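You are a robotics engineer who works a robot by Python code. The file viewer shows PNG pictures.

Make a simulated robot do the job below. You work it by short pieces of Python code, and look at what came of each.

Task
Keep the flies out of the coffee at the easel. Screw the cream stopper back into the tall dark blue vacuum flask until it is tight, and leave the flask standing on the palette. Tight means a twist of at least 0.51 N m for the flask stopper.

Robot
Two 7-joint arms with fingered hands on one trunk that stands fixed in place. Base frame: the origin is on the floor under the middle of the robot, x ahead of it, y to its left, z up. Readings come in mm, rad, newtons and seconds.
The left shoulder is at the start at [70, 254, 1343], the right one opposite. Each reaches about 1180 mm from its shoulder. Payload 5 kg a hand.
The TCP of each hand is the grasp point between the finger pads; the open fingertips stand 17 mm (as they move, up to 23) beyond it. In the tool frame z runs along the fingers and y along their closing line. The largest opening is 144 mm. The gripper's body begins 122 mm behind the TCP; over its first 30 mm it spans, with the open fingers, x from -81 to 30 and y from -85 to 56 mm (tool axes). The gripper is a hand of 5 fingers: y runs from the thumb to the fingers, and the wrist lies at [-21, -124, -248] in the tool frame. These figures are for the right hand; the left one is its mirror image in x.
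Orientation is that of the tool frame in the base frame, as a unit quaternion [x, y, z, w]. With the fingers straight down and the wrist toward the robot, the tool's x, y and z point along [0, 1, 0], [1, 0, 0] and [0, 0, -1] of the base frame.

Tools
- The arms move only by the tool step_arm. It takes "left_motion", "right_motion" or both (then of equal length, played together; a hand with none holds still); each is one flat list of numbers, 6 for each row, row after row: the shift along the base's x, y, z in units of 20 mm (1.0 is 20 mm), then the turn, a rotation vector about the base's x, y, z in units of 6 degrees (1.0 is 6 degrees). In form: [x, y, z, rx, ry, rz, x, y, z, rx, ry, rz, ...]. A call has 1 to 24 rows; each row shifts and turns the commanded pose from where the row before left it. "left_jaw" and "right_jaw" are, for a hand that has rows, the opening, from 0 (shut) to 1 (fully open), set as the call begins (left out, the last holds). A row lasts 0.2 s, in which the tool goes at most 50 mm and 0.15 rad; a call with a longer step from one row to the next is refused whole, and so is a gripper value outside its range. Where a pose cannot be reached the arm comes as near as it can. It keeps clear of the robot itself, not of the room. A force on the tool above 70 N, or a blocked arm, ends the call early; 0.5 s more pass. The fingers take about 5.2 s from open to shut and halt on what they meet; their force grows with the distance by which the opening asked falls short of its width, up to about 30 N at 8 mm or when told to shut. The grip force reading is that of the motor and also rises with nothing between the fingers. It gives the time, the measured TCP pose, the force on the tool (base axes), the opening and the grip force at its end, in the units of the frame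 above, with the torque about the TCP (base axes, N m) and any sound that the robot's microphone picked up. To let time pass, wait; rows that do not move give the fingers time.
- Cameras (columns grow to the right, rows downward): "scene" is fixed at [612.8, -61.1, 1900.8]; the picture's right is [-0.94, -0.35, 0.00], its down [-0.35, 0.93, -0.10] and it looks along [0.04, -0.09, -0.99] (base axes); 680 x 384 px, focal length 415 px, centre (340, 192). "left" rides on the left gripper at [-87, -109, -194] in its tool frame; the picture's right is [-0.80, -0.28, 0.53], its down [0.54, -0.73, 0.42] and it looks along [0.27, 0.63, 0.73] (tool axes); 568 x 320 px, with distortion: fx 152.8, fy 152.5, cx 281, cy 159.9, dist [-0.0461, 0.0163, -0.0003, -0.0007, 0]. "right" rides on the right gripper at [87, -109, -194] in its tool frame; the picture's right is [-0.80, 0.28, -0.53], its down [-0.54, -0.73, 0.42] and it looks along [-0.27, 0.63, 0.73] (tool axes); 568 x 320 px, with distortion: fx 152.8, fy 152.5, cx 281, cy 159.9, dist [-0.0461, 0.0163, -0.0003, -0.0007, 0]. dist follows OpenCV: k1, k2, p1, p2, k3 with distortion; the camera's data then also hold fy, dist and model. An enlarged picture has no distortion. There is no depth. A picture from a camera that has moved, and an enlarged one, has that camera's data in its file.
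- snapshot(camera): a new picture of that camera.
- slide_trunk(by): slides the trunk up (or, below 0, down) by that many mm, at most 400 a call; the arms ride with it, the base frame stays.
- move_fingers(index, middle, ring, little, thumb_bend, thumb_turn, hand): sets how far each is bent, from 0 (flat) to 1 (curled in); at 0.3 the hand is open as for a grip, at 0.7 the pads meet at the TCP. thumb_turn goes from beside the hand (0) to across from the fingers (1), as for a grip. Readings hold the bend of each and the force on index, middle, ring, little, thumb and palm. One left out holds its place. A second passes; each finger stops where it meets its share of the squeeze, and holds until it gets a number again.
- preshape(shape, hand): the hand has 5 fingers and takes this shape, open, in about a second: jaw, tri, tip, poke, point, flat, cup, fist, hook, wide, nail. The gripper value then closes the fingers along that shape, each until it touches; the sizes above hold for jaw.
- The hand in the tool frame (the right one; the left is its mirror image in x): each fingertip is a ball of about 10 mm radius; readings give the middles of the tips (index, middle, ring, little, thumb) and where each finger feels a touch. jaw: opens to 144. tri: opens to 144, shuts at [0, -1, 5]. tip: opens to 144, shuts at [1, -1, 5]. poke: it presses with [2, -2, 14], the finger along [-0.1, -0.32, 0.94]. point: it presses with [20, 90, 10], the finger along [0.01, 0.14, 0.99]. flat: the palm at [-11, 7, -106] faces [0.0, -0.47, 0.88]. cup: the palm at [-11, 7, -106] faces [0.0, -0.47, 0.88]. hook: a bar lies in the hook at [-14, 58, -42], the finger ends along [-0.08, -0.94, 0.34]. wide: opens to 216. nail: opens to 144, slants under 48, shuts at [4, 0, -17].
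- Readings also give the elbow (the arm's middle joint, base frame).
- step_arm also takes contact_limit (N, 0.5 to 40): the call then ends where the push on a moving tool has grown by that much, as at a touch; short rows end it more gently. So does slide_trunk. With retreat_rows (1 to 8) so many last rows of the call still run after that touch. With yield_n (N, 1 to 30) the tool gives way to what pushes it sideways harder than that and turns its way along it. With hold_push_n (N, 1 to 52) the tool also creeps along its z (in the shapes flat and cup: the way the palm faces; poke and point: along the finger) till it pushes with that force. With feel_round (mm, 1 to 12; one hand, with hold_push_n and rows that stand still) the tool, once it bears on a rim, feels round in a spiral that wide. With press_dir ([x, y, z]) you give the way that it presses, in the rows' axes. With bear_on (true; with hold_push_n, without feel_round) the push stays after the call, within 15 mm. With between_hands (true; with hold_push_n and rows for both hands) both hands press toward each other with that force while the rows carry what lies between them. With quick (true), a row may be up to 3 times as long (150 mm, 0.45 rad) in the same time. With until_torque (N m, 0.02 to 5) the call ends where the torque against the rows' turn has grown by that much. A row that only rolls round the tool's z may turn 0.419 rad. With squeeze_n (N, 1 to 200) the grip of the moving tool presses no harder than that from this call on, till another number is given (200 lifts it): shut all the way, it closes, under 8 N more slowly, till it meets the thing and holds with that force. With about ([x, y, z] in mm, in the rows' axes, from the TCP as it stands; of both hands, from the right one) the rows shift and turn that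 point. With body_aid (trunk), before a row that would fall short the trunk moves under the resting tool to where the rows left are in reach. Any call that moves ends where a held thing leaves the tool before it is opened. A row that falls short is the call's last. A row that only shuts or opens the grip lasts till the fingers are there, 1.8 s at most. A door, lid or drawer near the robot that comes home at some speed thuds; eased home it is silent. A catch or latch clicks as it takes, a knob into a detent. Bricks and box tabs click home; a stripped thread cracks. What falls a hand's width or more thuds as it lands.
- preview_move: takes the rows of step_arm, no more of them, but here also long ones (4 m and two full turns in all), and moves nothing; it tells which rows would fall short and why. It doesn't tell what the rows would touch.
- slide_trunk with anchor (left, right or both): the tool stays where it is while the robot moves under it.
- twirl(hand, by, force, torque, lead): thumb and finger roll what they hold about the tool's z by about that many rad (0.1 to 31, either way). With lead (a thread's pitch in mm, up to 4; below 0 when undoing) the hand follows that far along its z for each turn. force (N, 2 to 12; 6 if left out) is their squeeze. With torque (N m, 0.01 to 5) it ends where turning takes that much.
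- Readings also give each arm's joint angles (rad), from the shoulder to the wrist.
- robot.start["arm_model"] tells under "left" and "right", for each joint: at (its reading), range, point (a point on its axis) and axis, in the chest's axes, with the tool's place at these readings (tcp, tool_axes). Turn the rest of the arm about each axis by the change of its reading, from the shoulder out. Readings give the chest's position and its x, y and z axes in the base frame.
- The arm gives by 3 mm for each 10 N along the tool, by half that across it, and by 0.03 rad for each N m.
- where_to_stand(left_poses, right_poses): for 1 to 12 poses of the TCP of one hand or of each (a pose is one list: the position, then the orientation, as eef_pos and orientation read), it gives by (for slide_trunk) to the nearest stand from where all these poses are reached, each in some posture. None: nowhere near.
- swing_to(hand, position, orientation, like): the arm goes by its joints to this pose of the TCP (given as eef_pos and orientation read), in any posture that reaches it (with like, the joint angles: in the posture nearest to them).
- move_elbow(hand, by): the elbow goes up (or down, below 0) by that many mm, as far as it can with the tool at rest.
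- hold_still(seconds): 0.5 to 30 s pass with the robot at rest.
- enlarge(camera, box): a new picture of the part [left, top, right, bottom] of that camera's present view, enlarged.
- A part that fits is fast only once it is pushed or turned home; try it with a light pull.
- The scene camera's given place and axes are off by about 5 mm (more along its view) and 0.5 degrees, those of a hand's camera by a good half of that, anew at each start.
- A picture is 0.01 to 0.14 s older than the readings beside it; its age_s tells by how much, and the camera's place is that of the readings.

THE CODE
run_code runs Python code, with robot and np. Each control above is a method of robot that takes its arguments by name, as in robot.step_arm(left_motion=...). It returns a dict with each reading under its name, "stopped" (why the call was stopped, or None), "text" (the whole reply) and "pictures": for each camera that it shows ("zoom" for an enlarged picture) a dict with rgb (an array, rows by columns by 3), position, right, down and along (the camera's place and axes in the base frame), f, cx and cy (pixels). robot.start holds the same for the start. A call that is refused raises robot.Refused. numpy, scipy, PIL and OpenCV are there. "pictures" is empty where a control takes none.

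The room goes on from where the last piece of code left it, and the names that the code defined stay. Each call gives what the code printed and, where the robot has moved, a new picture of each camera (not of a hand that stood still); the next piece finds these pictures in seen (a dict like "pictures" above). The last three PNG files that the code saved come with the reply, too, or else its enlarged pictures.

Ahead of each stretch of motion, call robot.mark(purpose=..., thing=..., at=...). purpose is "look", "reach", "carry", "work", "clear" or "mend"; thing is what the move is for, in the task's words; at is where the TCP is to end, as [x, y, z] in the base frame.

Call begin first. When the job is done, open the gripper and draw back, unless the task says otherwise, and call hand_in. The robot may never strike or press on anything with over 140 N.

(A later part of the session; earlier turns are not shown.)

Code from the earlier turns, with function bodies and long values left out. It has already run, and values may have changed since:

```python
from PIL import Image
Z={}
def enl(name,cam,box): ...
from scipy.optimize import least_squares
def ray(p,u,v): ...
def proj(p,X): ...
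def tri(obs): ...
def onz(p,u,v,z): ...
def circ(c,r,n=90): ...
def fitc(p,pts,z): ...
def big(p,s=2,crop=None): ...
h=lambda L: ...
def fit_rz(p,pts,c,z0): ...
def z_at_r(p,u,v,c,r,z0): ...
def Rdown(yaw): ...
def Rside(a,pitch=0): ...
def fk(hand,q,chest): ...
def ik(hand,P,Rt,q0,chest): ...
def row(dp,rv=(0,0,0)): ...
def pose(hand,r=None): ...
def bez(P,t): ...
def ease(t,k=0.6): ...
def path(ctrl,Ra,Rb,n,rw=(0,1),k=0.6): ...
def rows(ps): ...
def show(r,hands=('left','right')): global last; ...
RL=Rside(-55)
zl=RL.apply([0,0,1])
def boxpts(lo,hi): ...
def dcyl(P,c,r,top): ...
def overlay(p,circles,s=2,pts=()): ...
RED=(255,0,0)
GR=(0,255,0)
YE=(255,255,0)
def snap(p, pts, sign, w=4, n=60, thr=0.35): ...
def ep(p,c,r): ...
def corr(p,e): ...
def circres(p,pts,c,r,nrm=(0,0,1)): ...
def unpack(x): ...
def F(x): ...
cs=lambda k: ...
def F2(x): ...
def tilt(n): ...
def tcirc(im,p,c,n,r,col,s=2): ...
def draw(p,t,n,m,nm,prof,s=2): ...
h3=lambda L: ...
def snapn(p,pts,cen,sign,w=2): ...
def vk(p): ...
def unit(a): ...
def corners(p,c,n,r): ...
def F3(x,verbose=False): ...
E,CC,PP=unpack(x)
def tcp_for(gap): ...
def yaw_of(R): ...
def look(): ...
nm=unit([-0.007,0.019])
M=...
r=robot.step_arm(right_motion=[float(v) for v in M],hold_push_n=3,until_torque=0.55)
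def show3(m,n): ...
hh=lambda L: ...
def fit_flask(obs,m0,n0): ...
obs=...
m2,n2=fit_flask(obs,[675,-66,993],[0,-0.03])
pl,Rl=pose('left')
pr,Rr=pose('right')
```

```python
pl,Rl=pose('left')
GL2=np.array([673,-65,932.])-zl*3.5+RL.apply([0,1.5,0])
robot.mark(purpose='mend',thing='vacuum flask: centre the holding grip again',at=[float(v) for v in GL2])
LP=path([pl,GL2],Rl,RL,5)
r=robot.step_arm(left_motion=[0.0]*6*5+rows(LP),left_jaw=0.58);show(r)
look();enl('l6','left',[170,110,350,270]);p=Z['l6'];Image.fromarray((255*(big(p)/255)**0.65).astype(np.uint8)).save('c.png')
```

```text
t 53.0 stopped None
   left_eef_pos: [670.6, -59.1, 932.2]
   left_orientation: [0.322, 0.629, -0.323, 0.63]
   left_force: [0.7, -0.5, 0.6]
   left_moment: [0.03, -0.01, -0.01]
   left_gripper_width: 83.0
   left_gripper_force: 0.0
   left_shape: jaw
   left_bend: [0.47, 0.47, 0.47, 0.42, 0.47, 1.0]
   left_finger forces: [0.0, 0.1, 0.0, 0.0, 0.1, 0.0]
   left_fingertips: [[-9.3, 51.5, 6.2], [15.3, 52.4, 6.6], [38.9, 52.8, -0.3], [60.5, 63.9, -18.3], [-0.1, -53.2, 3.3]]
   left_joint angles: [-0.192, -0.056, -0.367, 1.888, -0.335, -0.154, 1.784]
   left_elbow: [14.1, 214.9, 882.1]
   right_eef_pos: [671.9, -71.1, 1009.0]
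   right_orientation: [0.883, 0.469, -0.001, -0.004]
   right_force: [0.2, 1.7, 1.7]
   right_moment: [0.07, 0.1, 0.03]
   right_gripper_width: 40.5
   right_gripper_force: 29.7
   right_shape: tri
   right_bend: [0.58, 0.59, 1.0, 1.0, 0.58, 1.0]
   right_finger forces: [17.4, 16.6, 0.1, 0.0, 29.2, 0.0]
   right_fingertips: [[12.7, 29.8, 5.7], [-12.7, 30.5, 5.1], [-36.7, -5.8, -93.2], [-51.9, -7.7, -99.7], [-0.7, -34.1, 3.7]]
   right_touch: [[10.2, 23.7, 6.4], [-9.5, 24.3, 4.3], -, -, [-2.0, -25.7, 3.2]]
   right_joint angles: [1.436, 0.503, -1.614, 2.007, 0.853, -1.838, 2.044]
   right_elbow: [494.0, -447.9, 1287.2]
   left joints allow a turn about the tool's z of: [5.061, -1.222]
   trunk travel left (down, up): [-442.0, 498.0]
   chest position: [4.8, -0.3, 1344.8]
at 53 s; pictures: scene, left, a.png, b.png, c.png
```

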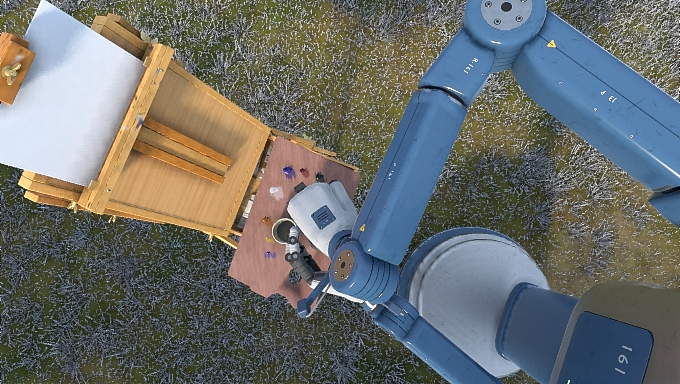

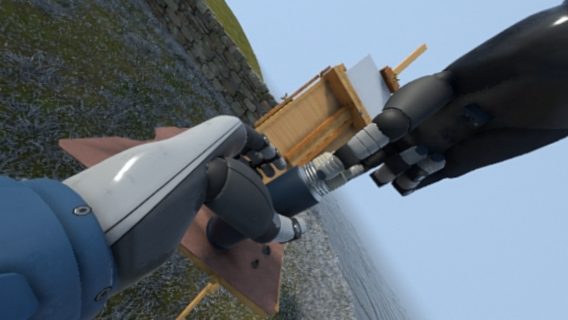

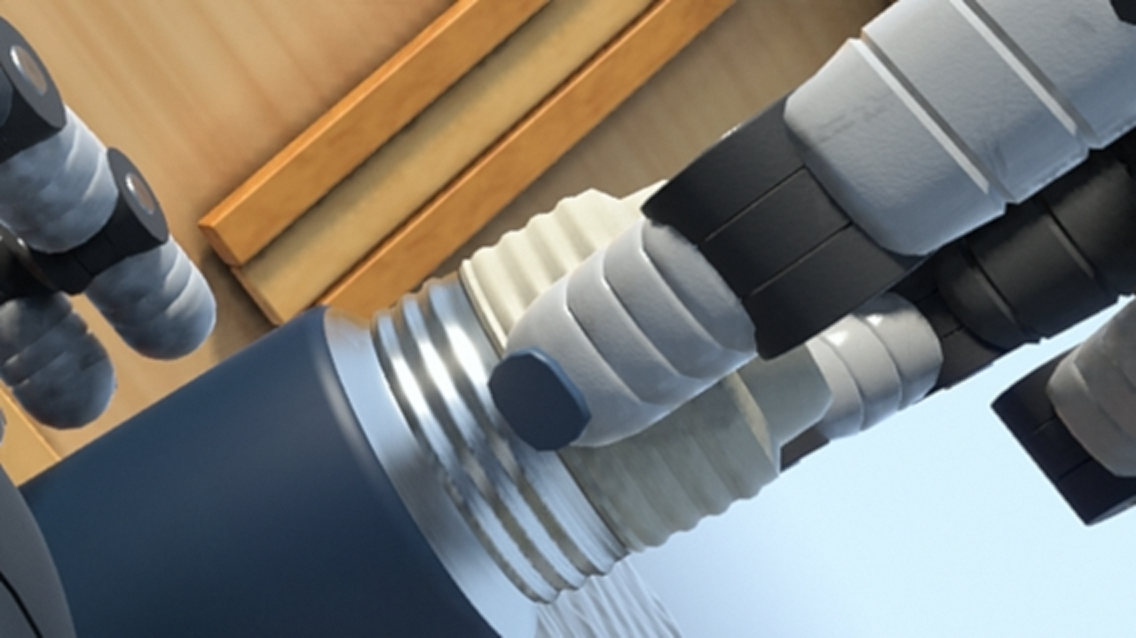

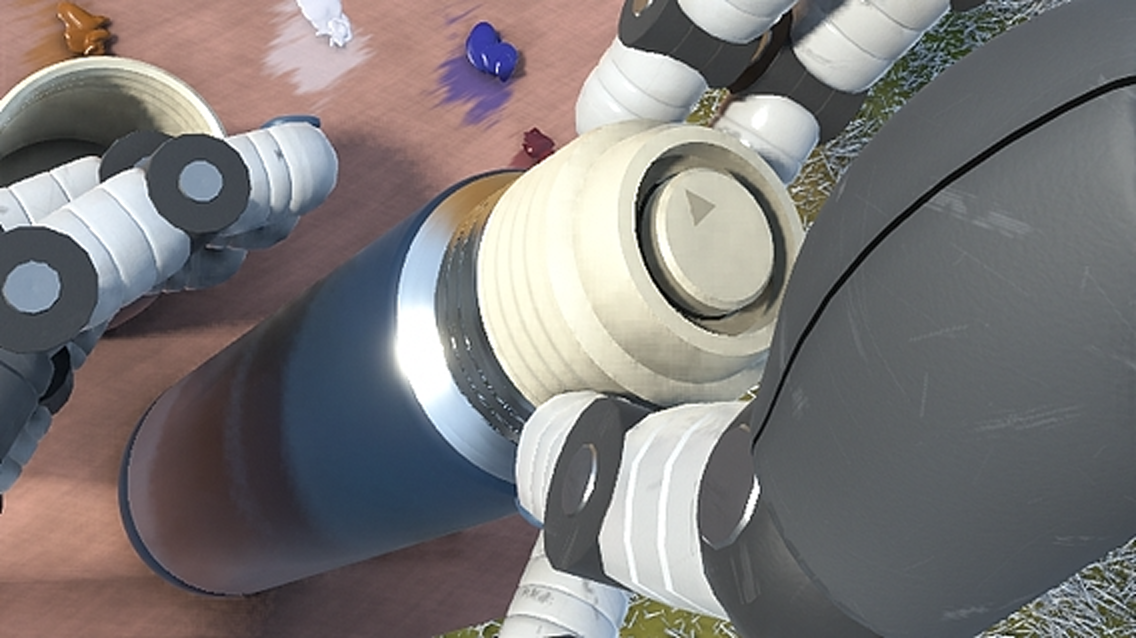

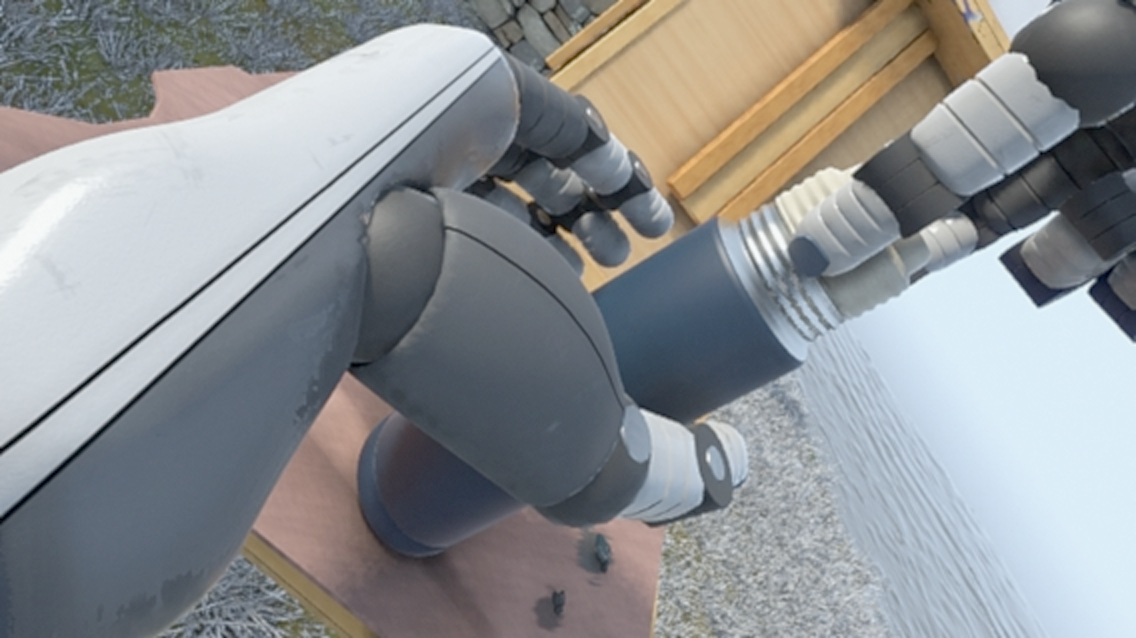

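```python
obs=[(cs('r5'),hh([(635,225),(695,142),(790,255),(730,336),(662,300),(760,170)]),-34.8,16.45),
     (cs('r5'),hh([(397,325),(409,255),(450,198),(420,415),(480,467)]),20.8,30.85),
     (cs('r5'),hh([(119,490),(135,545),(180,585),(230,595)]),209,32),
     (cs('l6'),hh([(358,475),(368,520),(395,550),(425,557),(372,432)]),209,32),
     (cs('l5'),hh([(324,320),(350,410),(425,535),(490,620)]),20.8,30.85)]
m2,n2=fit_flask(obs,[675,-66,993],[0,-0.03])
pl,Rl=pose('left');pr,Rr=pose('right')
print('in left',Rl.inv().apply(m2-61*n2-pl).round(1),Rl.inv().apply(n2).round(3),'in right',Rr.inv().apply(m2+15*n2-pr).round(1),-Rr.apply([0,0,1]).round(3))
enl('r6','right',[195,150,318,250]);show3(m2,n2)
```

```text
mouth [673.7 -70.1 993.1] [ 0.007 -0.039  0.999] bottom [672.4 -61.9 784.3] cost 19.4
in left [ 0.1 -2.8  8.6] [-0.999 -0.018  0.038] in right [1.4 1.4 0.9] [ 0.006 -0.006  1.   ]
at 53 s; pictures: a.png, b.png
```

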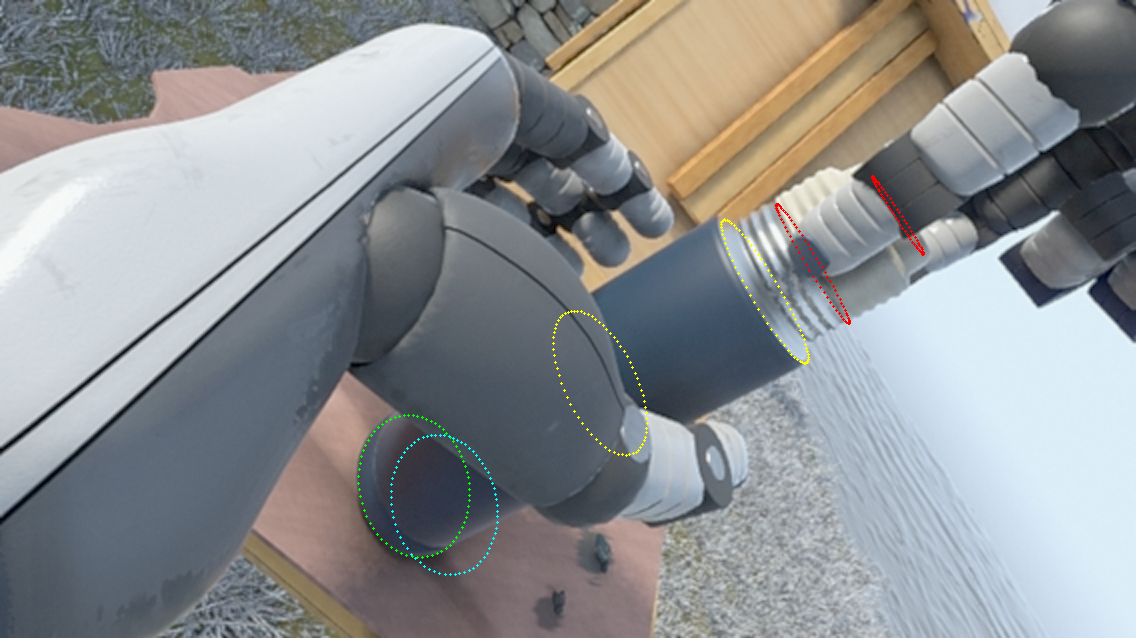

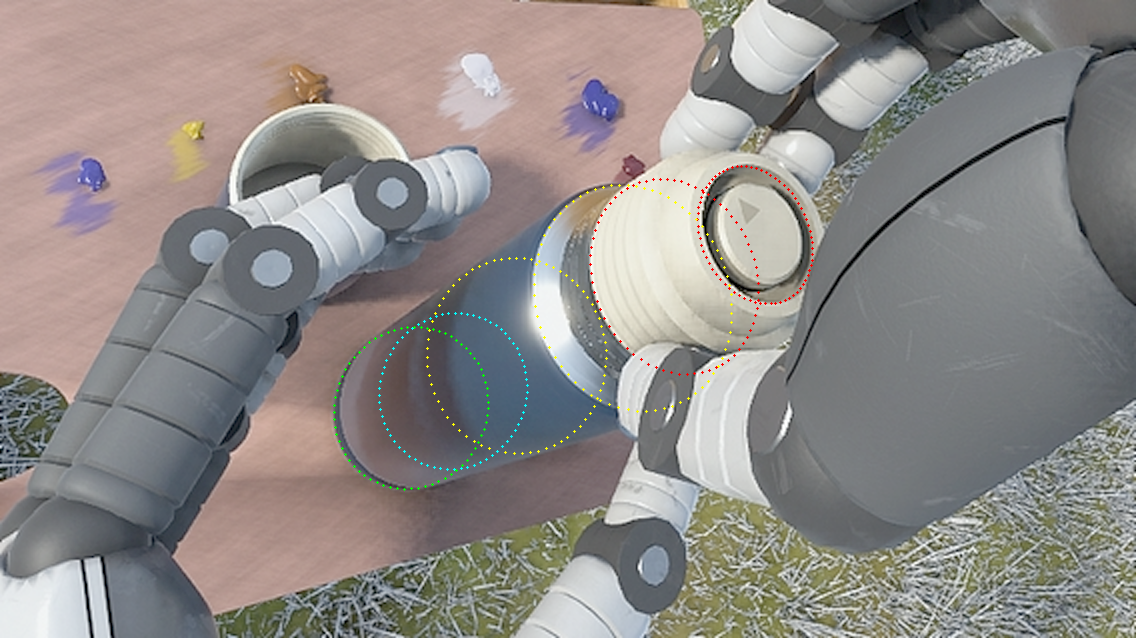

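```python
robot.mark(purpose='mend',thing='vacuum flask: set plumb and hold again',at=[671.8,-58.3,932.0])
RM=row([-0.4,2.8,-0.1],[-0.002,-0.002,0])*3+[0.0]*6*6
LM=row(RL.apply([0,0.5,0]))*3+[0.0]*6*6
r=robot.step_arm(left_motion=[float(v) for v in LM],right_motion=[float(v) for v in RM],left_jaw=0.0);show(r)
look()
```

```text
t 54.9 stopped None
   left_eef_pos: [670.9, -58.4, 932.7]
   left_orientation: [0.322, 0.628, -0.322, 0.631]
   left_force: [-1.7, 1.0, 0.0]
   left_mean force: [-0.89, 0.75, 0.13]
   left_moment: [0.03, -0.04, -0.08]
   left_gripper_width: 55.2
   left_gripper_force: 30.2
   left_shape: jaw
   left_bend: [0.55, 0.55, 0.55, 0.59, 0.55, 1.0]
   left_finger forces: [14.6, 7.6, 4.1, 0.0, 27.3, 0.0]
   left_fingertips: [[-9.2, 36.8, 6.6], [14.7, 37.2, 4.2], [38.0, 37.7, 0.9], [60.7, 34.3, -17.7], [-0.4, -41.6, 4.0]]
   left_touch: [[-9.0, 29.4, 5.1], [15.0, 30.2, 5.2], [39.2, 29.1, 0.0], -, [-0.3, -34.3, 3.9]]
   left_joint angles: [-0.185, -0.038, -0.377, 1.888, -0.405, -0.159, 1.868]
   left_elbow: [18.7, 224.1, 880.0]
   right_eef_pos: [670.7, -63.2, 1007.4]
   right_orientation: [0.883, 0.469, 0.0, 0.001]
   right_force: [1.9, -1.2, 0.2]
   right_mean force: [0.7, -0.66, 0.04]
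   right_moment: [-0.12, -0.08, 0.02]
   right_gripper_width: 40.5
   right_gripper_force: 29.9
   right_shape: tri
   right_bend: [0.58, 0.59, 1.0, 1.0, 0.58, 1.0]
   right_finger forces: [18.0, 17.0, 0.0, 0.1, 28.3, 0.0]
   right_fingertips: [[12.7, 29.8, 5.7], [-12.7, 30.5, 5.1], [-36.7, -5.8, -93.2], [-51.9, -7.7, -99.7], [-0.7, -34.1, 3.7]]
   right_touch: [[9.9, 24.2, 5.6], [-9.7, 24.3, 5.3], -, -, [-0.2, -26.2, 3.5]]
   right_joint angles: [1.491, 0.478, -1.676, 2.004, 0.885, -1.813, 2.087]
   right_elbow: [499.9, -438.9, 1306.3]
   left joints allow a turn about the tool's z of: [0.349, -1.745]
   right joints allow a turn about the tool's z of: [1.047, -4.712]
   trunk travel left (down, up): [-442.0, 498.0]
   chest position: [5.8, -0.4, 1343.5]
at 55 s; pictures: scene, right, left, a.png, b.png
```

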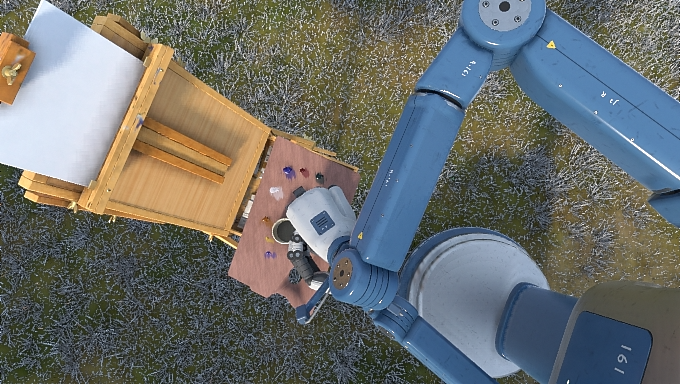

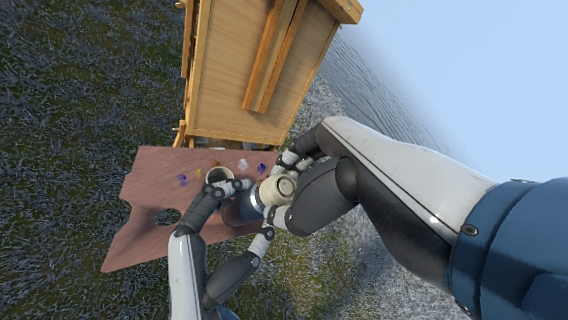

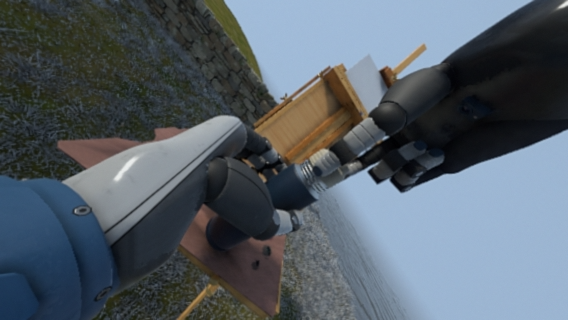

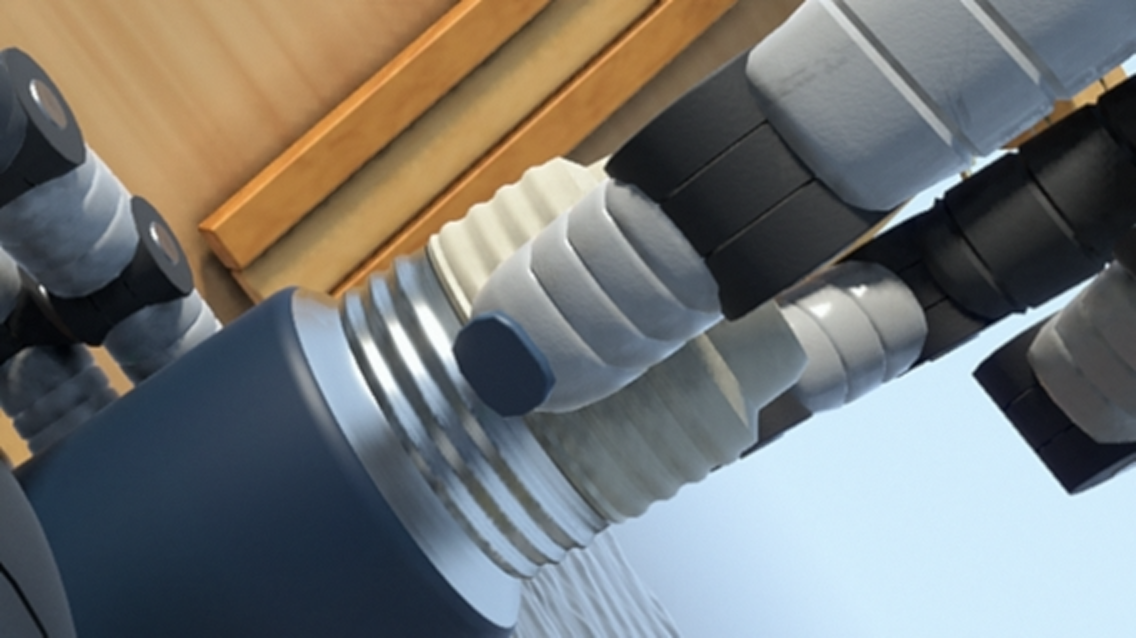

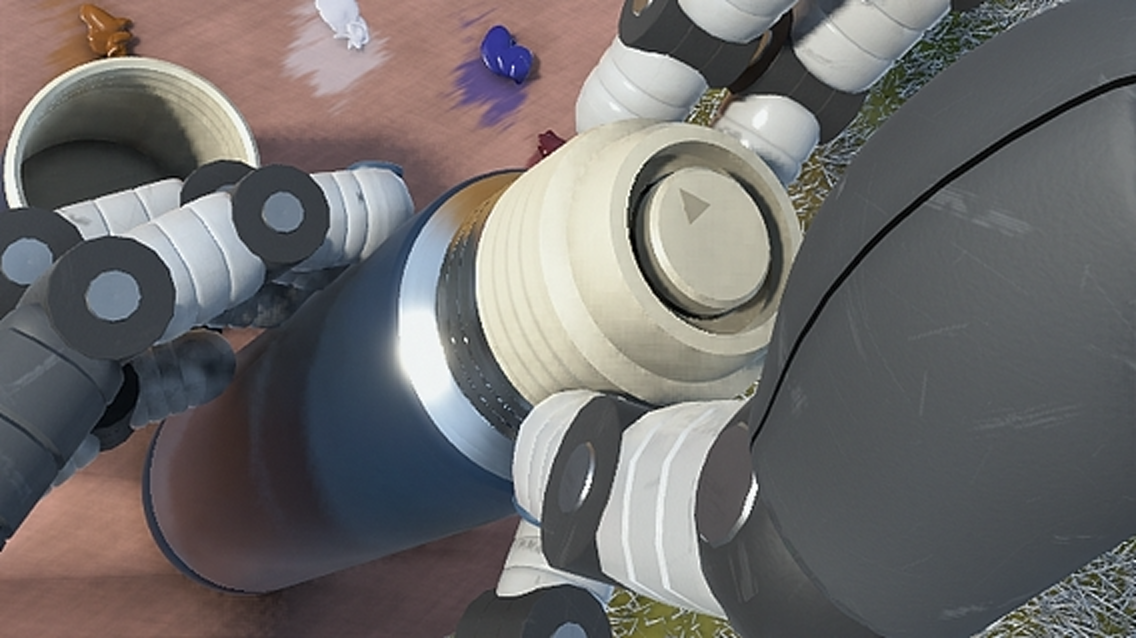

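```python
robot.mark(purpose='work',thing='screw the cream stopper tight',at=[671.0,-63.2,1007.4])
M=row([0.1,-0.05,0],[0,0,-0.045])*5
r=robot.step_arm(right_motion=[float(v) for v in M],until_torque=0.72);show(r);print(yaw_of(pose('right')[1]))
look()
```

```text
t 56.4 stopped None
   left_eef_pos: [670.5, -60.2, 931.9]
   left_orientation: [0.329, 0.624, -0.328, 0.629]
   left_force: [-1.9, -2.2, 0.5]
   left_moment: [0.05, -0.21, -0.66]
   left_gripper_width: 54.6
   left_gripper_force: 29.9
   left_shape: jaw
   left_bend: [0.55, 0.55, 0.55, 0.59, 0.55, 1.0]
   left_finger forces: [14.2, 8.0, 4.8, 0.1, 29.5, 0.0]
   left_fingertips: [[-9.2, 36.8, 6.6], [14.9, 37.1, 6.4], [39.2, 38.4, 1.5], [60.7, 34.3, -17.7], [-0.4, -41.6, 4.0]]
   left_touch: [[-9.1, 29.4, 5.0], [14.8, 30.6, 5.2], [38.9, 29.7, 0.3], -, [-0.1, -33.8, 5.4]]
   left_joint angles: [-0.171, -0.007, -0.398, 1.885, -0.454, -0.161, 1.944]
   left_elbow: [21.6, 233.9, 879.0]
   right_eef_pos: [671.5, -63.7, 1007.2]
   right_orientation: [0.926, 0.377, 0.003, 0.001]
   right_force: [2.6, 2.1, 0.4]
   right_moment: [0.02, -0.13, 0.7]
   right_gripper_width: 39.6
   right_gripper_force: 30.3
   right_shape: tri
   right_bend: [0.59, 0.59, 1.0, 1.0, 0.6, 1.0]
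   right_finger forces: [19.8, 14.8, 0.1, 0.0, 29.8, 0.0]
   right_fingertips: [[12.7, 29.3, 5.8], [-13.1, 31.1, 5.0], [-36.7, -5.8, -93.2], [-51.9, -7.7, -99.7], [-5.3, -34.8, 3.1]]
   right_touch: [[10.3, 23.0, 6.3], [-8.9, 23.8, 5.0], -, -, [-5.2, -25.6, 2.7]]
   right_joint angles: [1.592, 0.414, -1.787, 1.944, 1.037, -1.822, 2.321]
   right_elbow: [513.0, -411.8, 1345.9]
   right joints allow a turn about the tool's z of: [0.698, -5.061]
   trunk travel left (down, up): [-442.0, 498.0]
   chest position: [5.8, 0.0, 1343.8]
-45.69539339572805
at 56 s; pictures: scene, right, a.png, b.png
```

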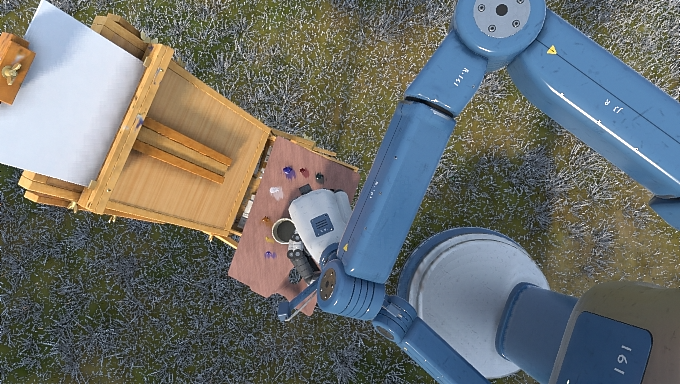

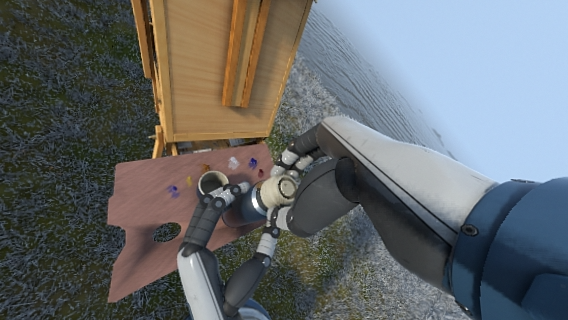

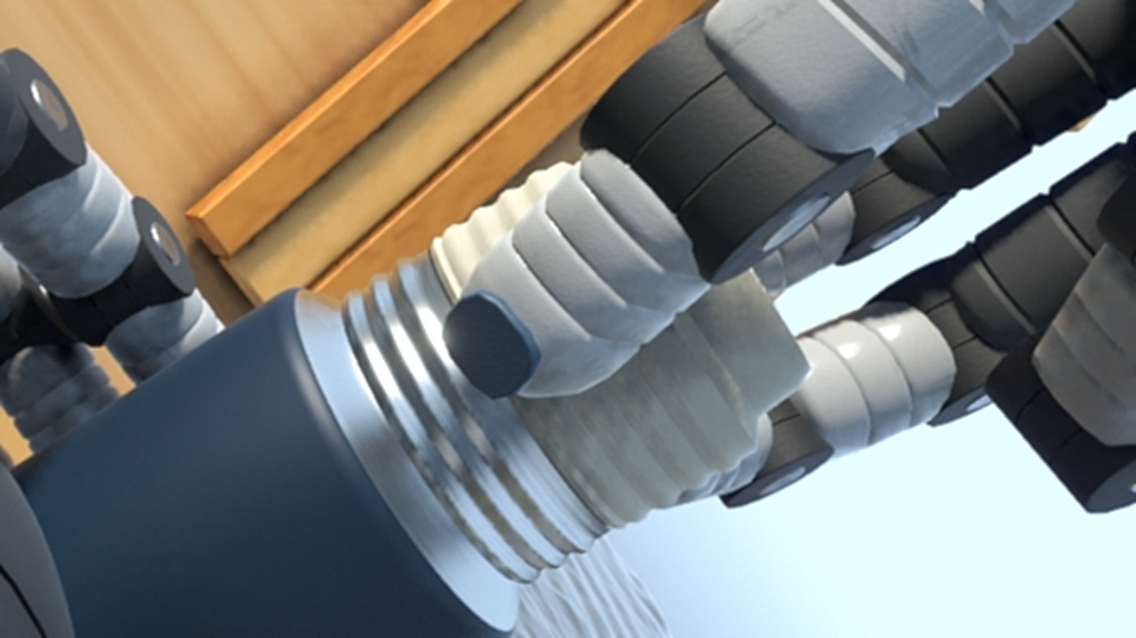

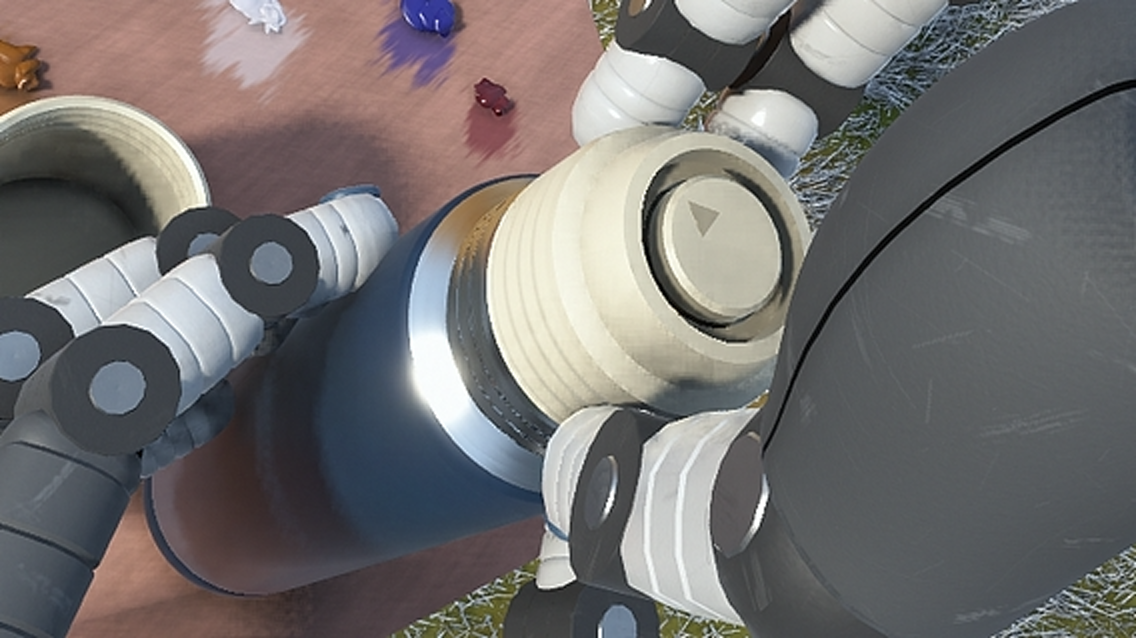

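```python
pr,Rr=pose('right');END_R=np.array([610,-300,1150.])
robot.mark(purpose='clear',thing='cream stopper',at=[float(v) for v in END_R])
RP=path([pr,pr+[0,0,100],pr+[-5,-20,150],END_R],Rr,Rdown(0),13,rw=(0.15,1))
M=[0.0]*6*4+rows(RP)
pv=robot.preview_move(right_motion=M)['text'];print(pv)
if pv.startswith('every row'):
    r=robot.step_arm(right_motion=M,right_jaw=0.7);show(r)
enl('l6','left',[170,110,350,270]);enl('s7','scene',[270,170,370,270])
```

```text
every row is in reach
right fingertips at the last pose, as now bent (base frame): [[639.0, -288.0, 1145.0], [641.0, -313.0, 1146.0], [603.0, -335.0, 1244.0], [601.0, -351.0, 1251.0], [576.0, -305.0, 1148.0]]
t 61.9 stopped None
   left_eef_pos: [671.7, -58.2, 933.2]
   left_orientation: [0.323, 0.628, -0.321, 0.631]
   left_force: [0.1, -0.3, 0.2]
   left_moment: [0.02, -0.09, -0.02]
   left_gripper_width: 54.1
   left_gripper_force: 29.9
   left_shape: jaw
   left_bend: [0.55, 0.55, 0.55, 0.59, 0.55, 1.0]
   left_finger forces: [15.9, 7.8, 4.0, 0.1, 28.2, 0.0]
   left_fingertips: [[-9.6, 35.9, 5.3], [16.7, 37.0, 4.5], [39.3, 36.7, -0.4], [60.7, 34.3, -17.7], [-0.4, -41.6, 4.0]]
   left_touch: [[-8.7, 30.0, 5.3], [15.9, 28.8, 5.4], [39.5, 31.1, -0.4], -, [-0.2, -34.9, 4.2]]
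   left_joint angles: [-0.18, -0.03, -0.382, 1.881, -0.468, -0.157, 1.939]
   left_elbow: [20.0, 225.9, 879.8]
   right_eef_pos: [611.3, -301.2, 1150.8]
   right_orientation: [0.714, 0.7, 0.001, 0.001]
   right_force: [-0.3, 0.3, -0.1]
   right_moment: [0.04, -0.03, 0.0]
   right_gripper_width: 97.1
   right_gripper_force: 0.1
   right_shape: tri
   right_bend: [0.42, 0.42, 0.95, 0.96, 0.43, 0.99]
   right_finger forces: [0.0, 0.0, 0.1, 0.0, 0.1, 0.1]
   right_fingertips: [[13.0, 59.3, 5.2], [-12.1, 59.8, 5.0], [-35.8, -10.2, -79.2], [-51.9, -10.8, -87.7], [0.3, -60.8, 3.9]]
   right_joint angles: [1.915, 1.229, -1.803, 2.337, 1.114, -1.292, 1.203]
   right_elbow: [252.7, -684.4, 1399.8]
   right joints allow a turn about the tool's z of: [2.094, -4.014]
   trunk travel left (down, up): [-442.0, 498.0]
   chest position: [4.5, -2.4, 1344.5]
at 62 s; pictures: scene, right, 095_zoom.png, 096_zoom.png
```

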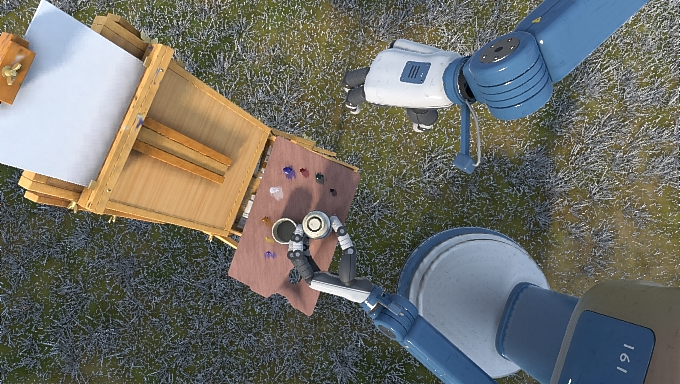

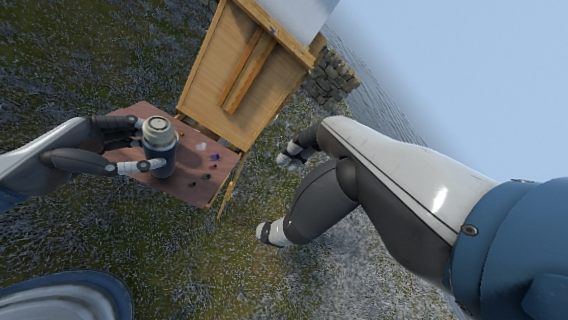

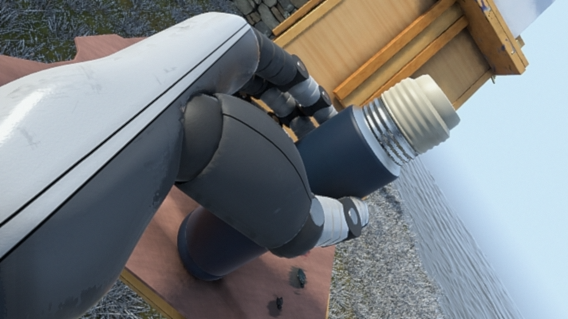

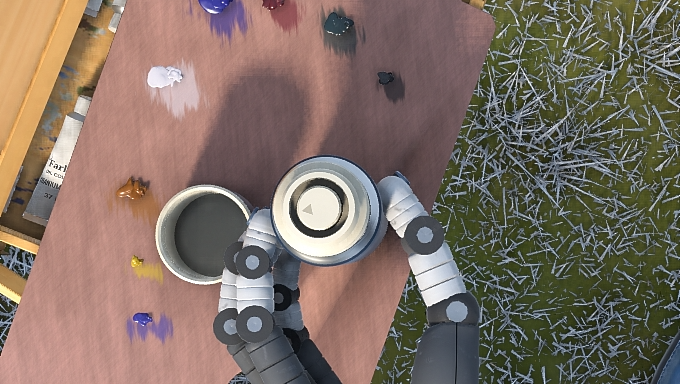

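```python
pl,Rl=pose('left');END_L=pl-zl*165+[10,10,55]
robot.mark(purpose='clear',thing='vacuum flask',at=[float(v) for v in END_L])
M=[0.0]*6*5+rows(path([pl,pl-zl*100+[0,0,5],END_L],Rl,Rl,10))
pv=robot.preview_move(left_motion=M)['text'];print(pv)
if pv.startswith('every row'):
    r=robot.step_arm(left_motion=M,left_jaw=0.85);show(r,('left',))
enl('l8','left',[270,150,370,250]);enl('s8','scene',[255,160,365,260]);enl('r8','right',[100,95,245,210])
```

```text
every row is in reach
left fingertips at the last pose, as now bent (base frame): [[619.0, 103.0, 997.0], [620.0, 105.0, 971.0], [617.0, 109.0, 948.0], [604.0, 121.0, 927.0], [555.0, 59.0, 988.0]]
t 66.9 stopped None
   left_eef_pos: [586.2, 87.4, 988.8]
   left_orientation: [0.321, 0.63, -0.323, 0.629]
   left_force: [-0.4, 0.6, -0.1]
   left_moment: [0.0, 0.0, -0.01]
   left_gripper_width: 123.5
   left_gripper_force: 0.1
   left_shape: jaw
   left_bend: [0.36, 0.36, 0.36, 0.36, 0.36, 0.98]
   left_finger forces: [0.0, 0.0, 0.1, 0.0, 0.0, 0.0]
   left_fingertips: [[-8.8, 71.0, 5.8], [16.0, 70.6, 5.9], [38.6, 71.5, 0.2], [61.0, 71.7, -21.7], [0.0, -72.4, 4.7]]
   left_joint angles: [-0.368, 0.283, -0.274, 2.22, -0.265, -0.229, 1.986]
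   left_elbow: [-59.4, 373.0, 910.7]
   left joints allow a turn about the tool's z of: [5.411, -2.443]
   trunk travel left (down, up): [-442.0, 498.0]
   chest position: [3.8, -1.5, 1345.1]
at 67 s; pictures: scene, left, 100_zoom.png, 101_zoom.png, 102_zoom.png
```

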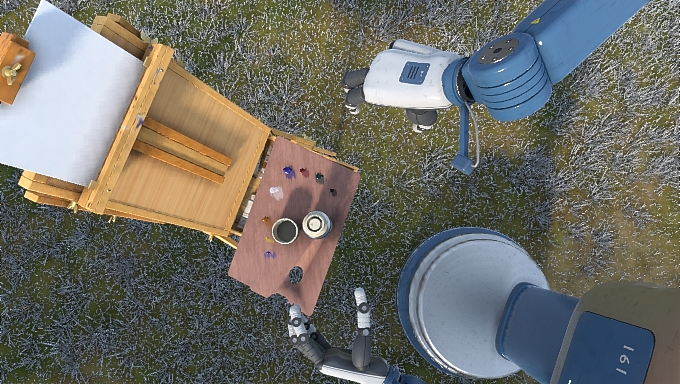

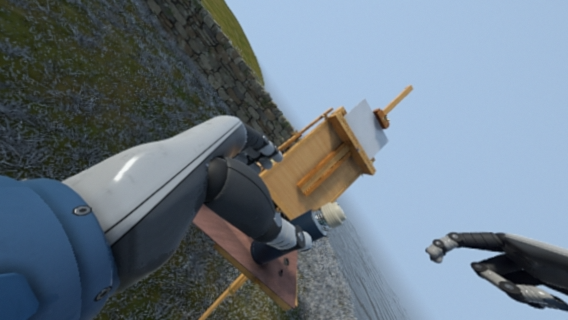

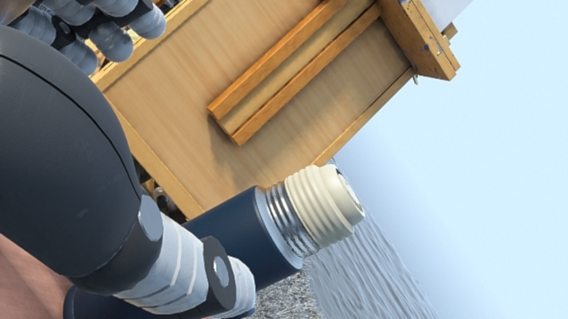

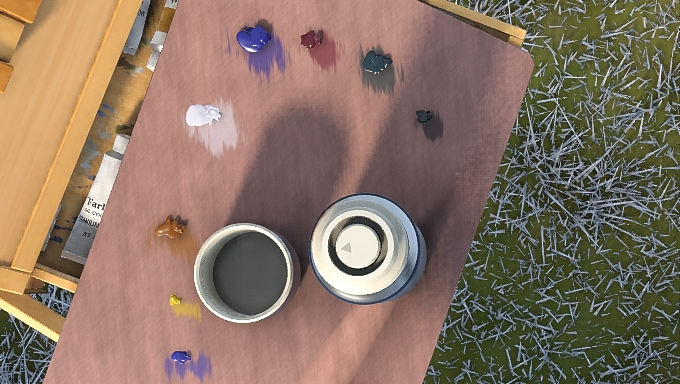

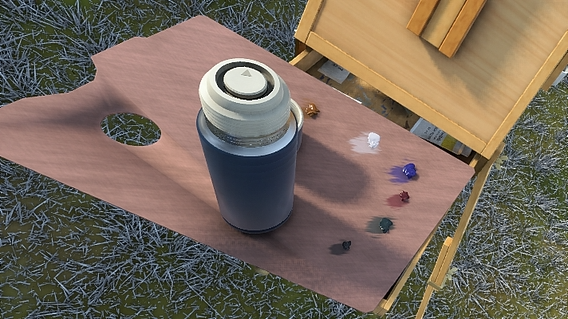

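Request:
hand_in()

```text
Handed in.
```

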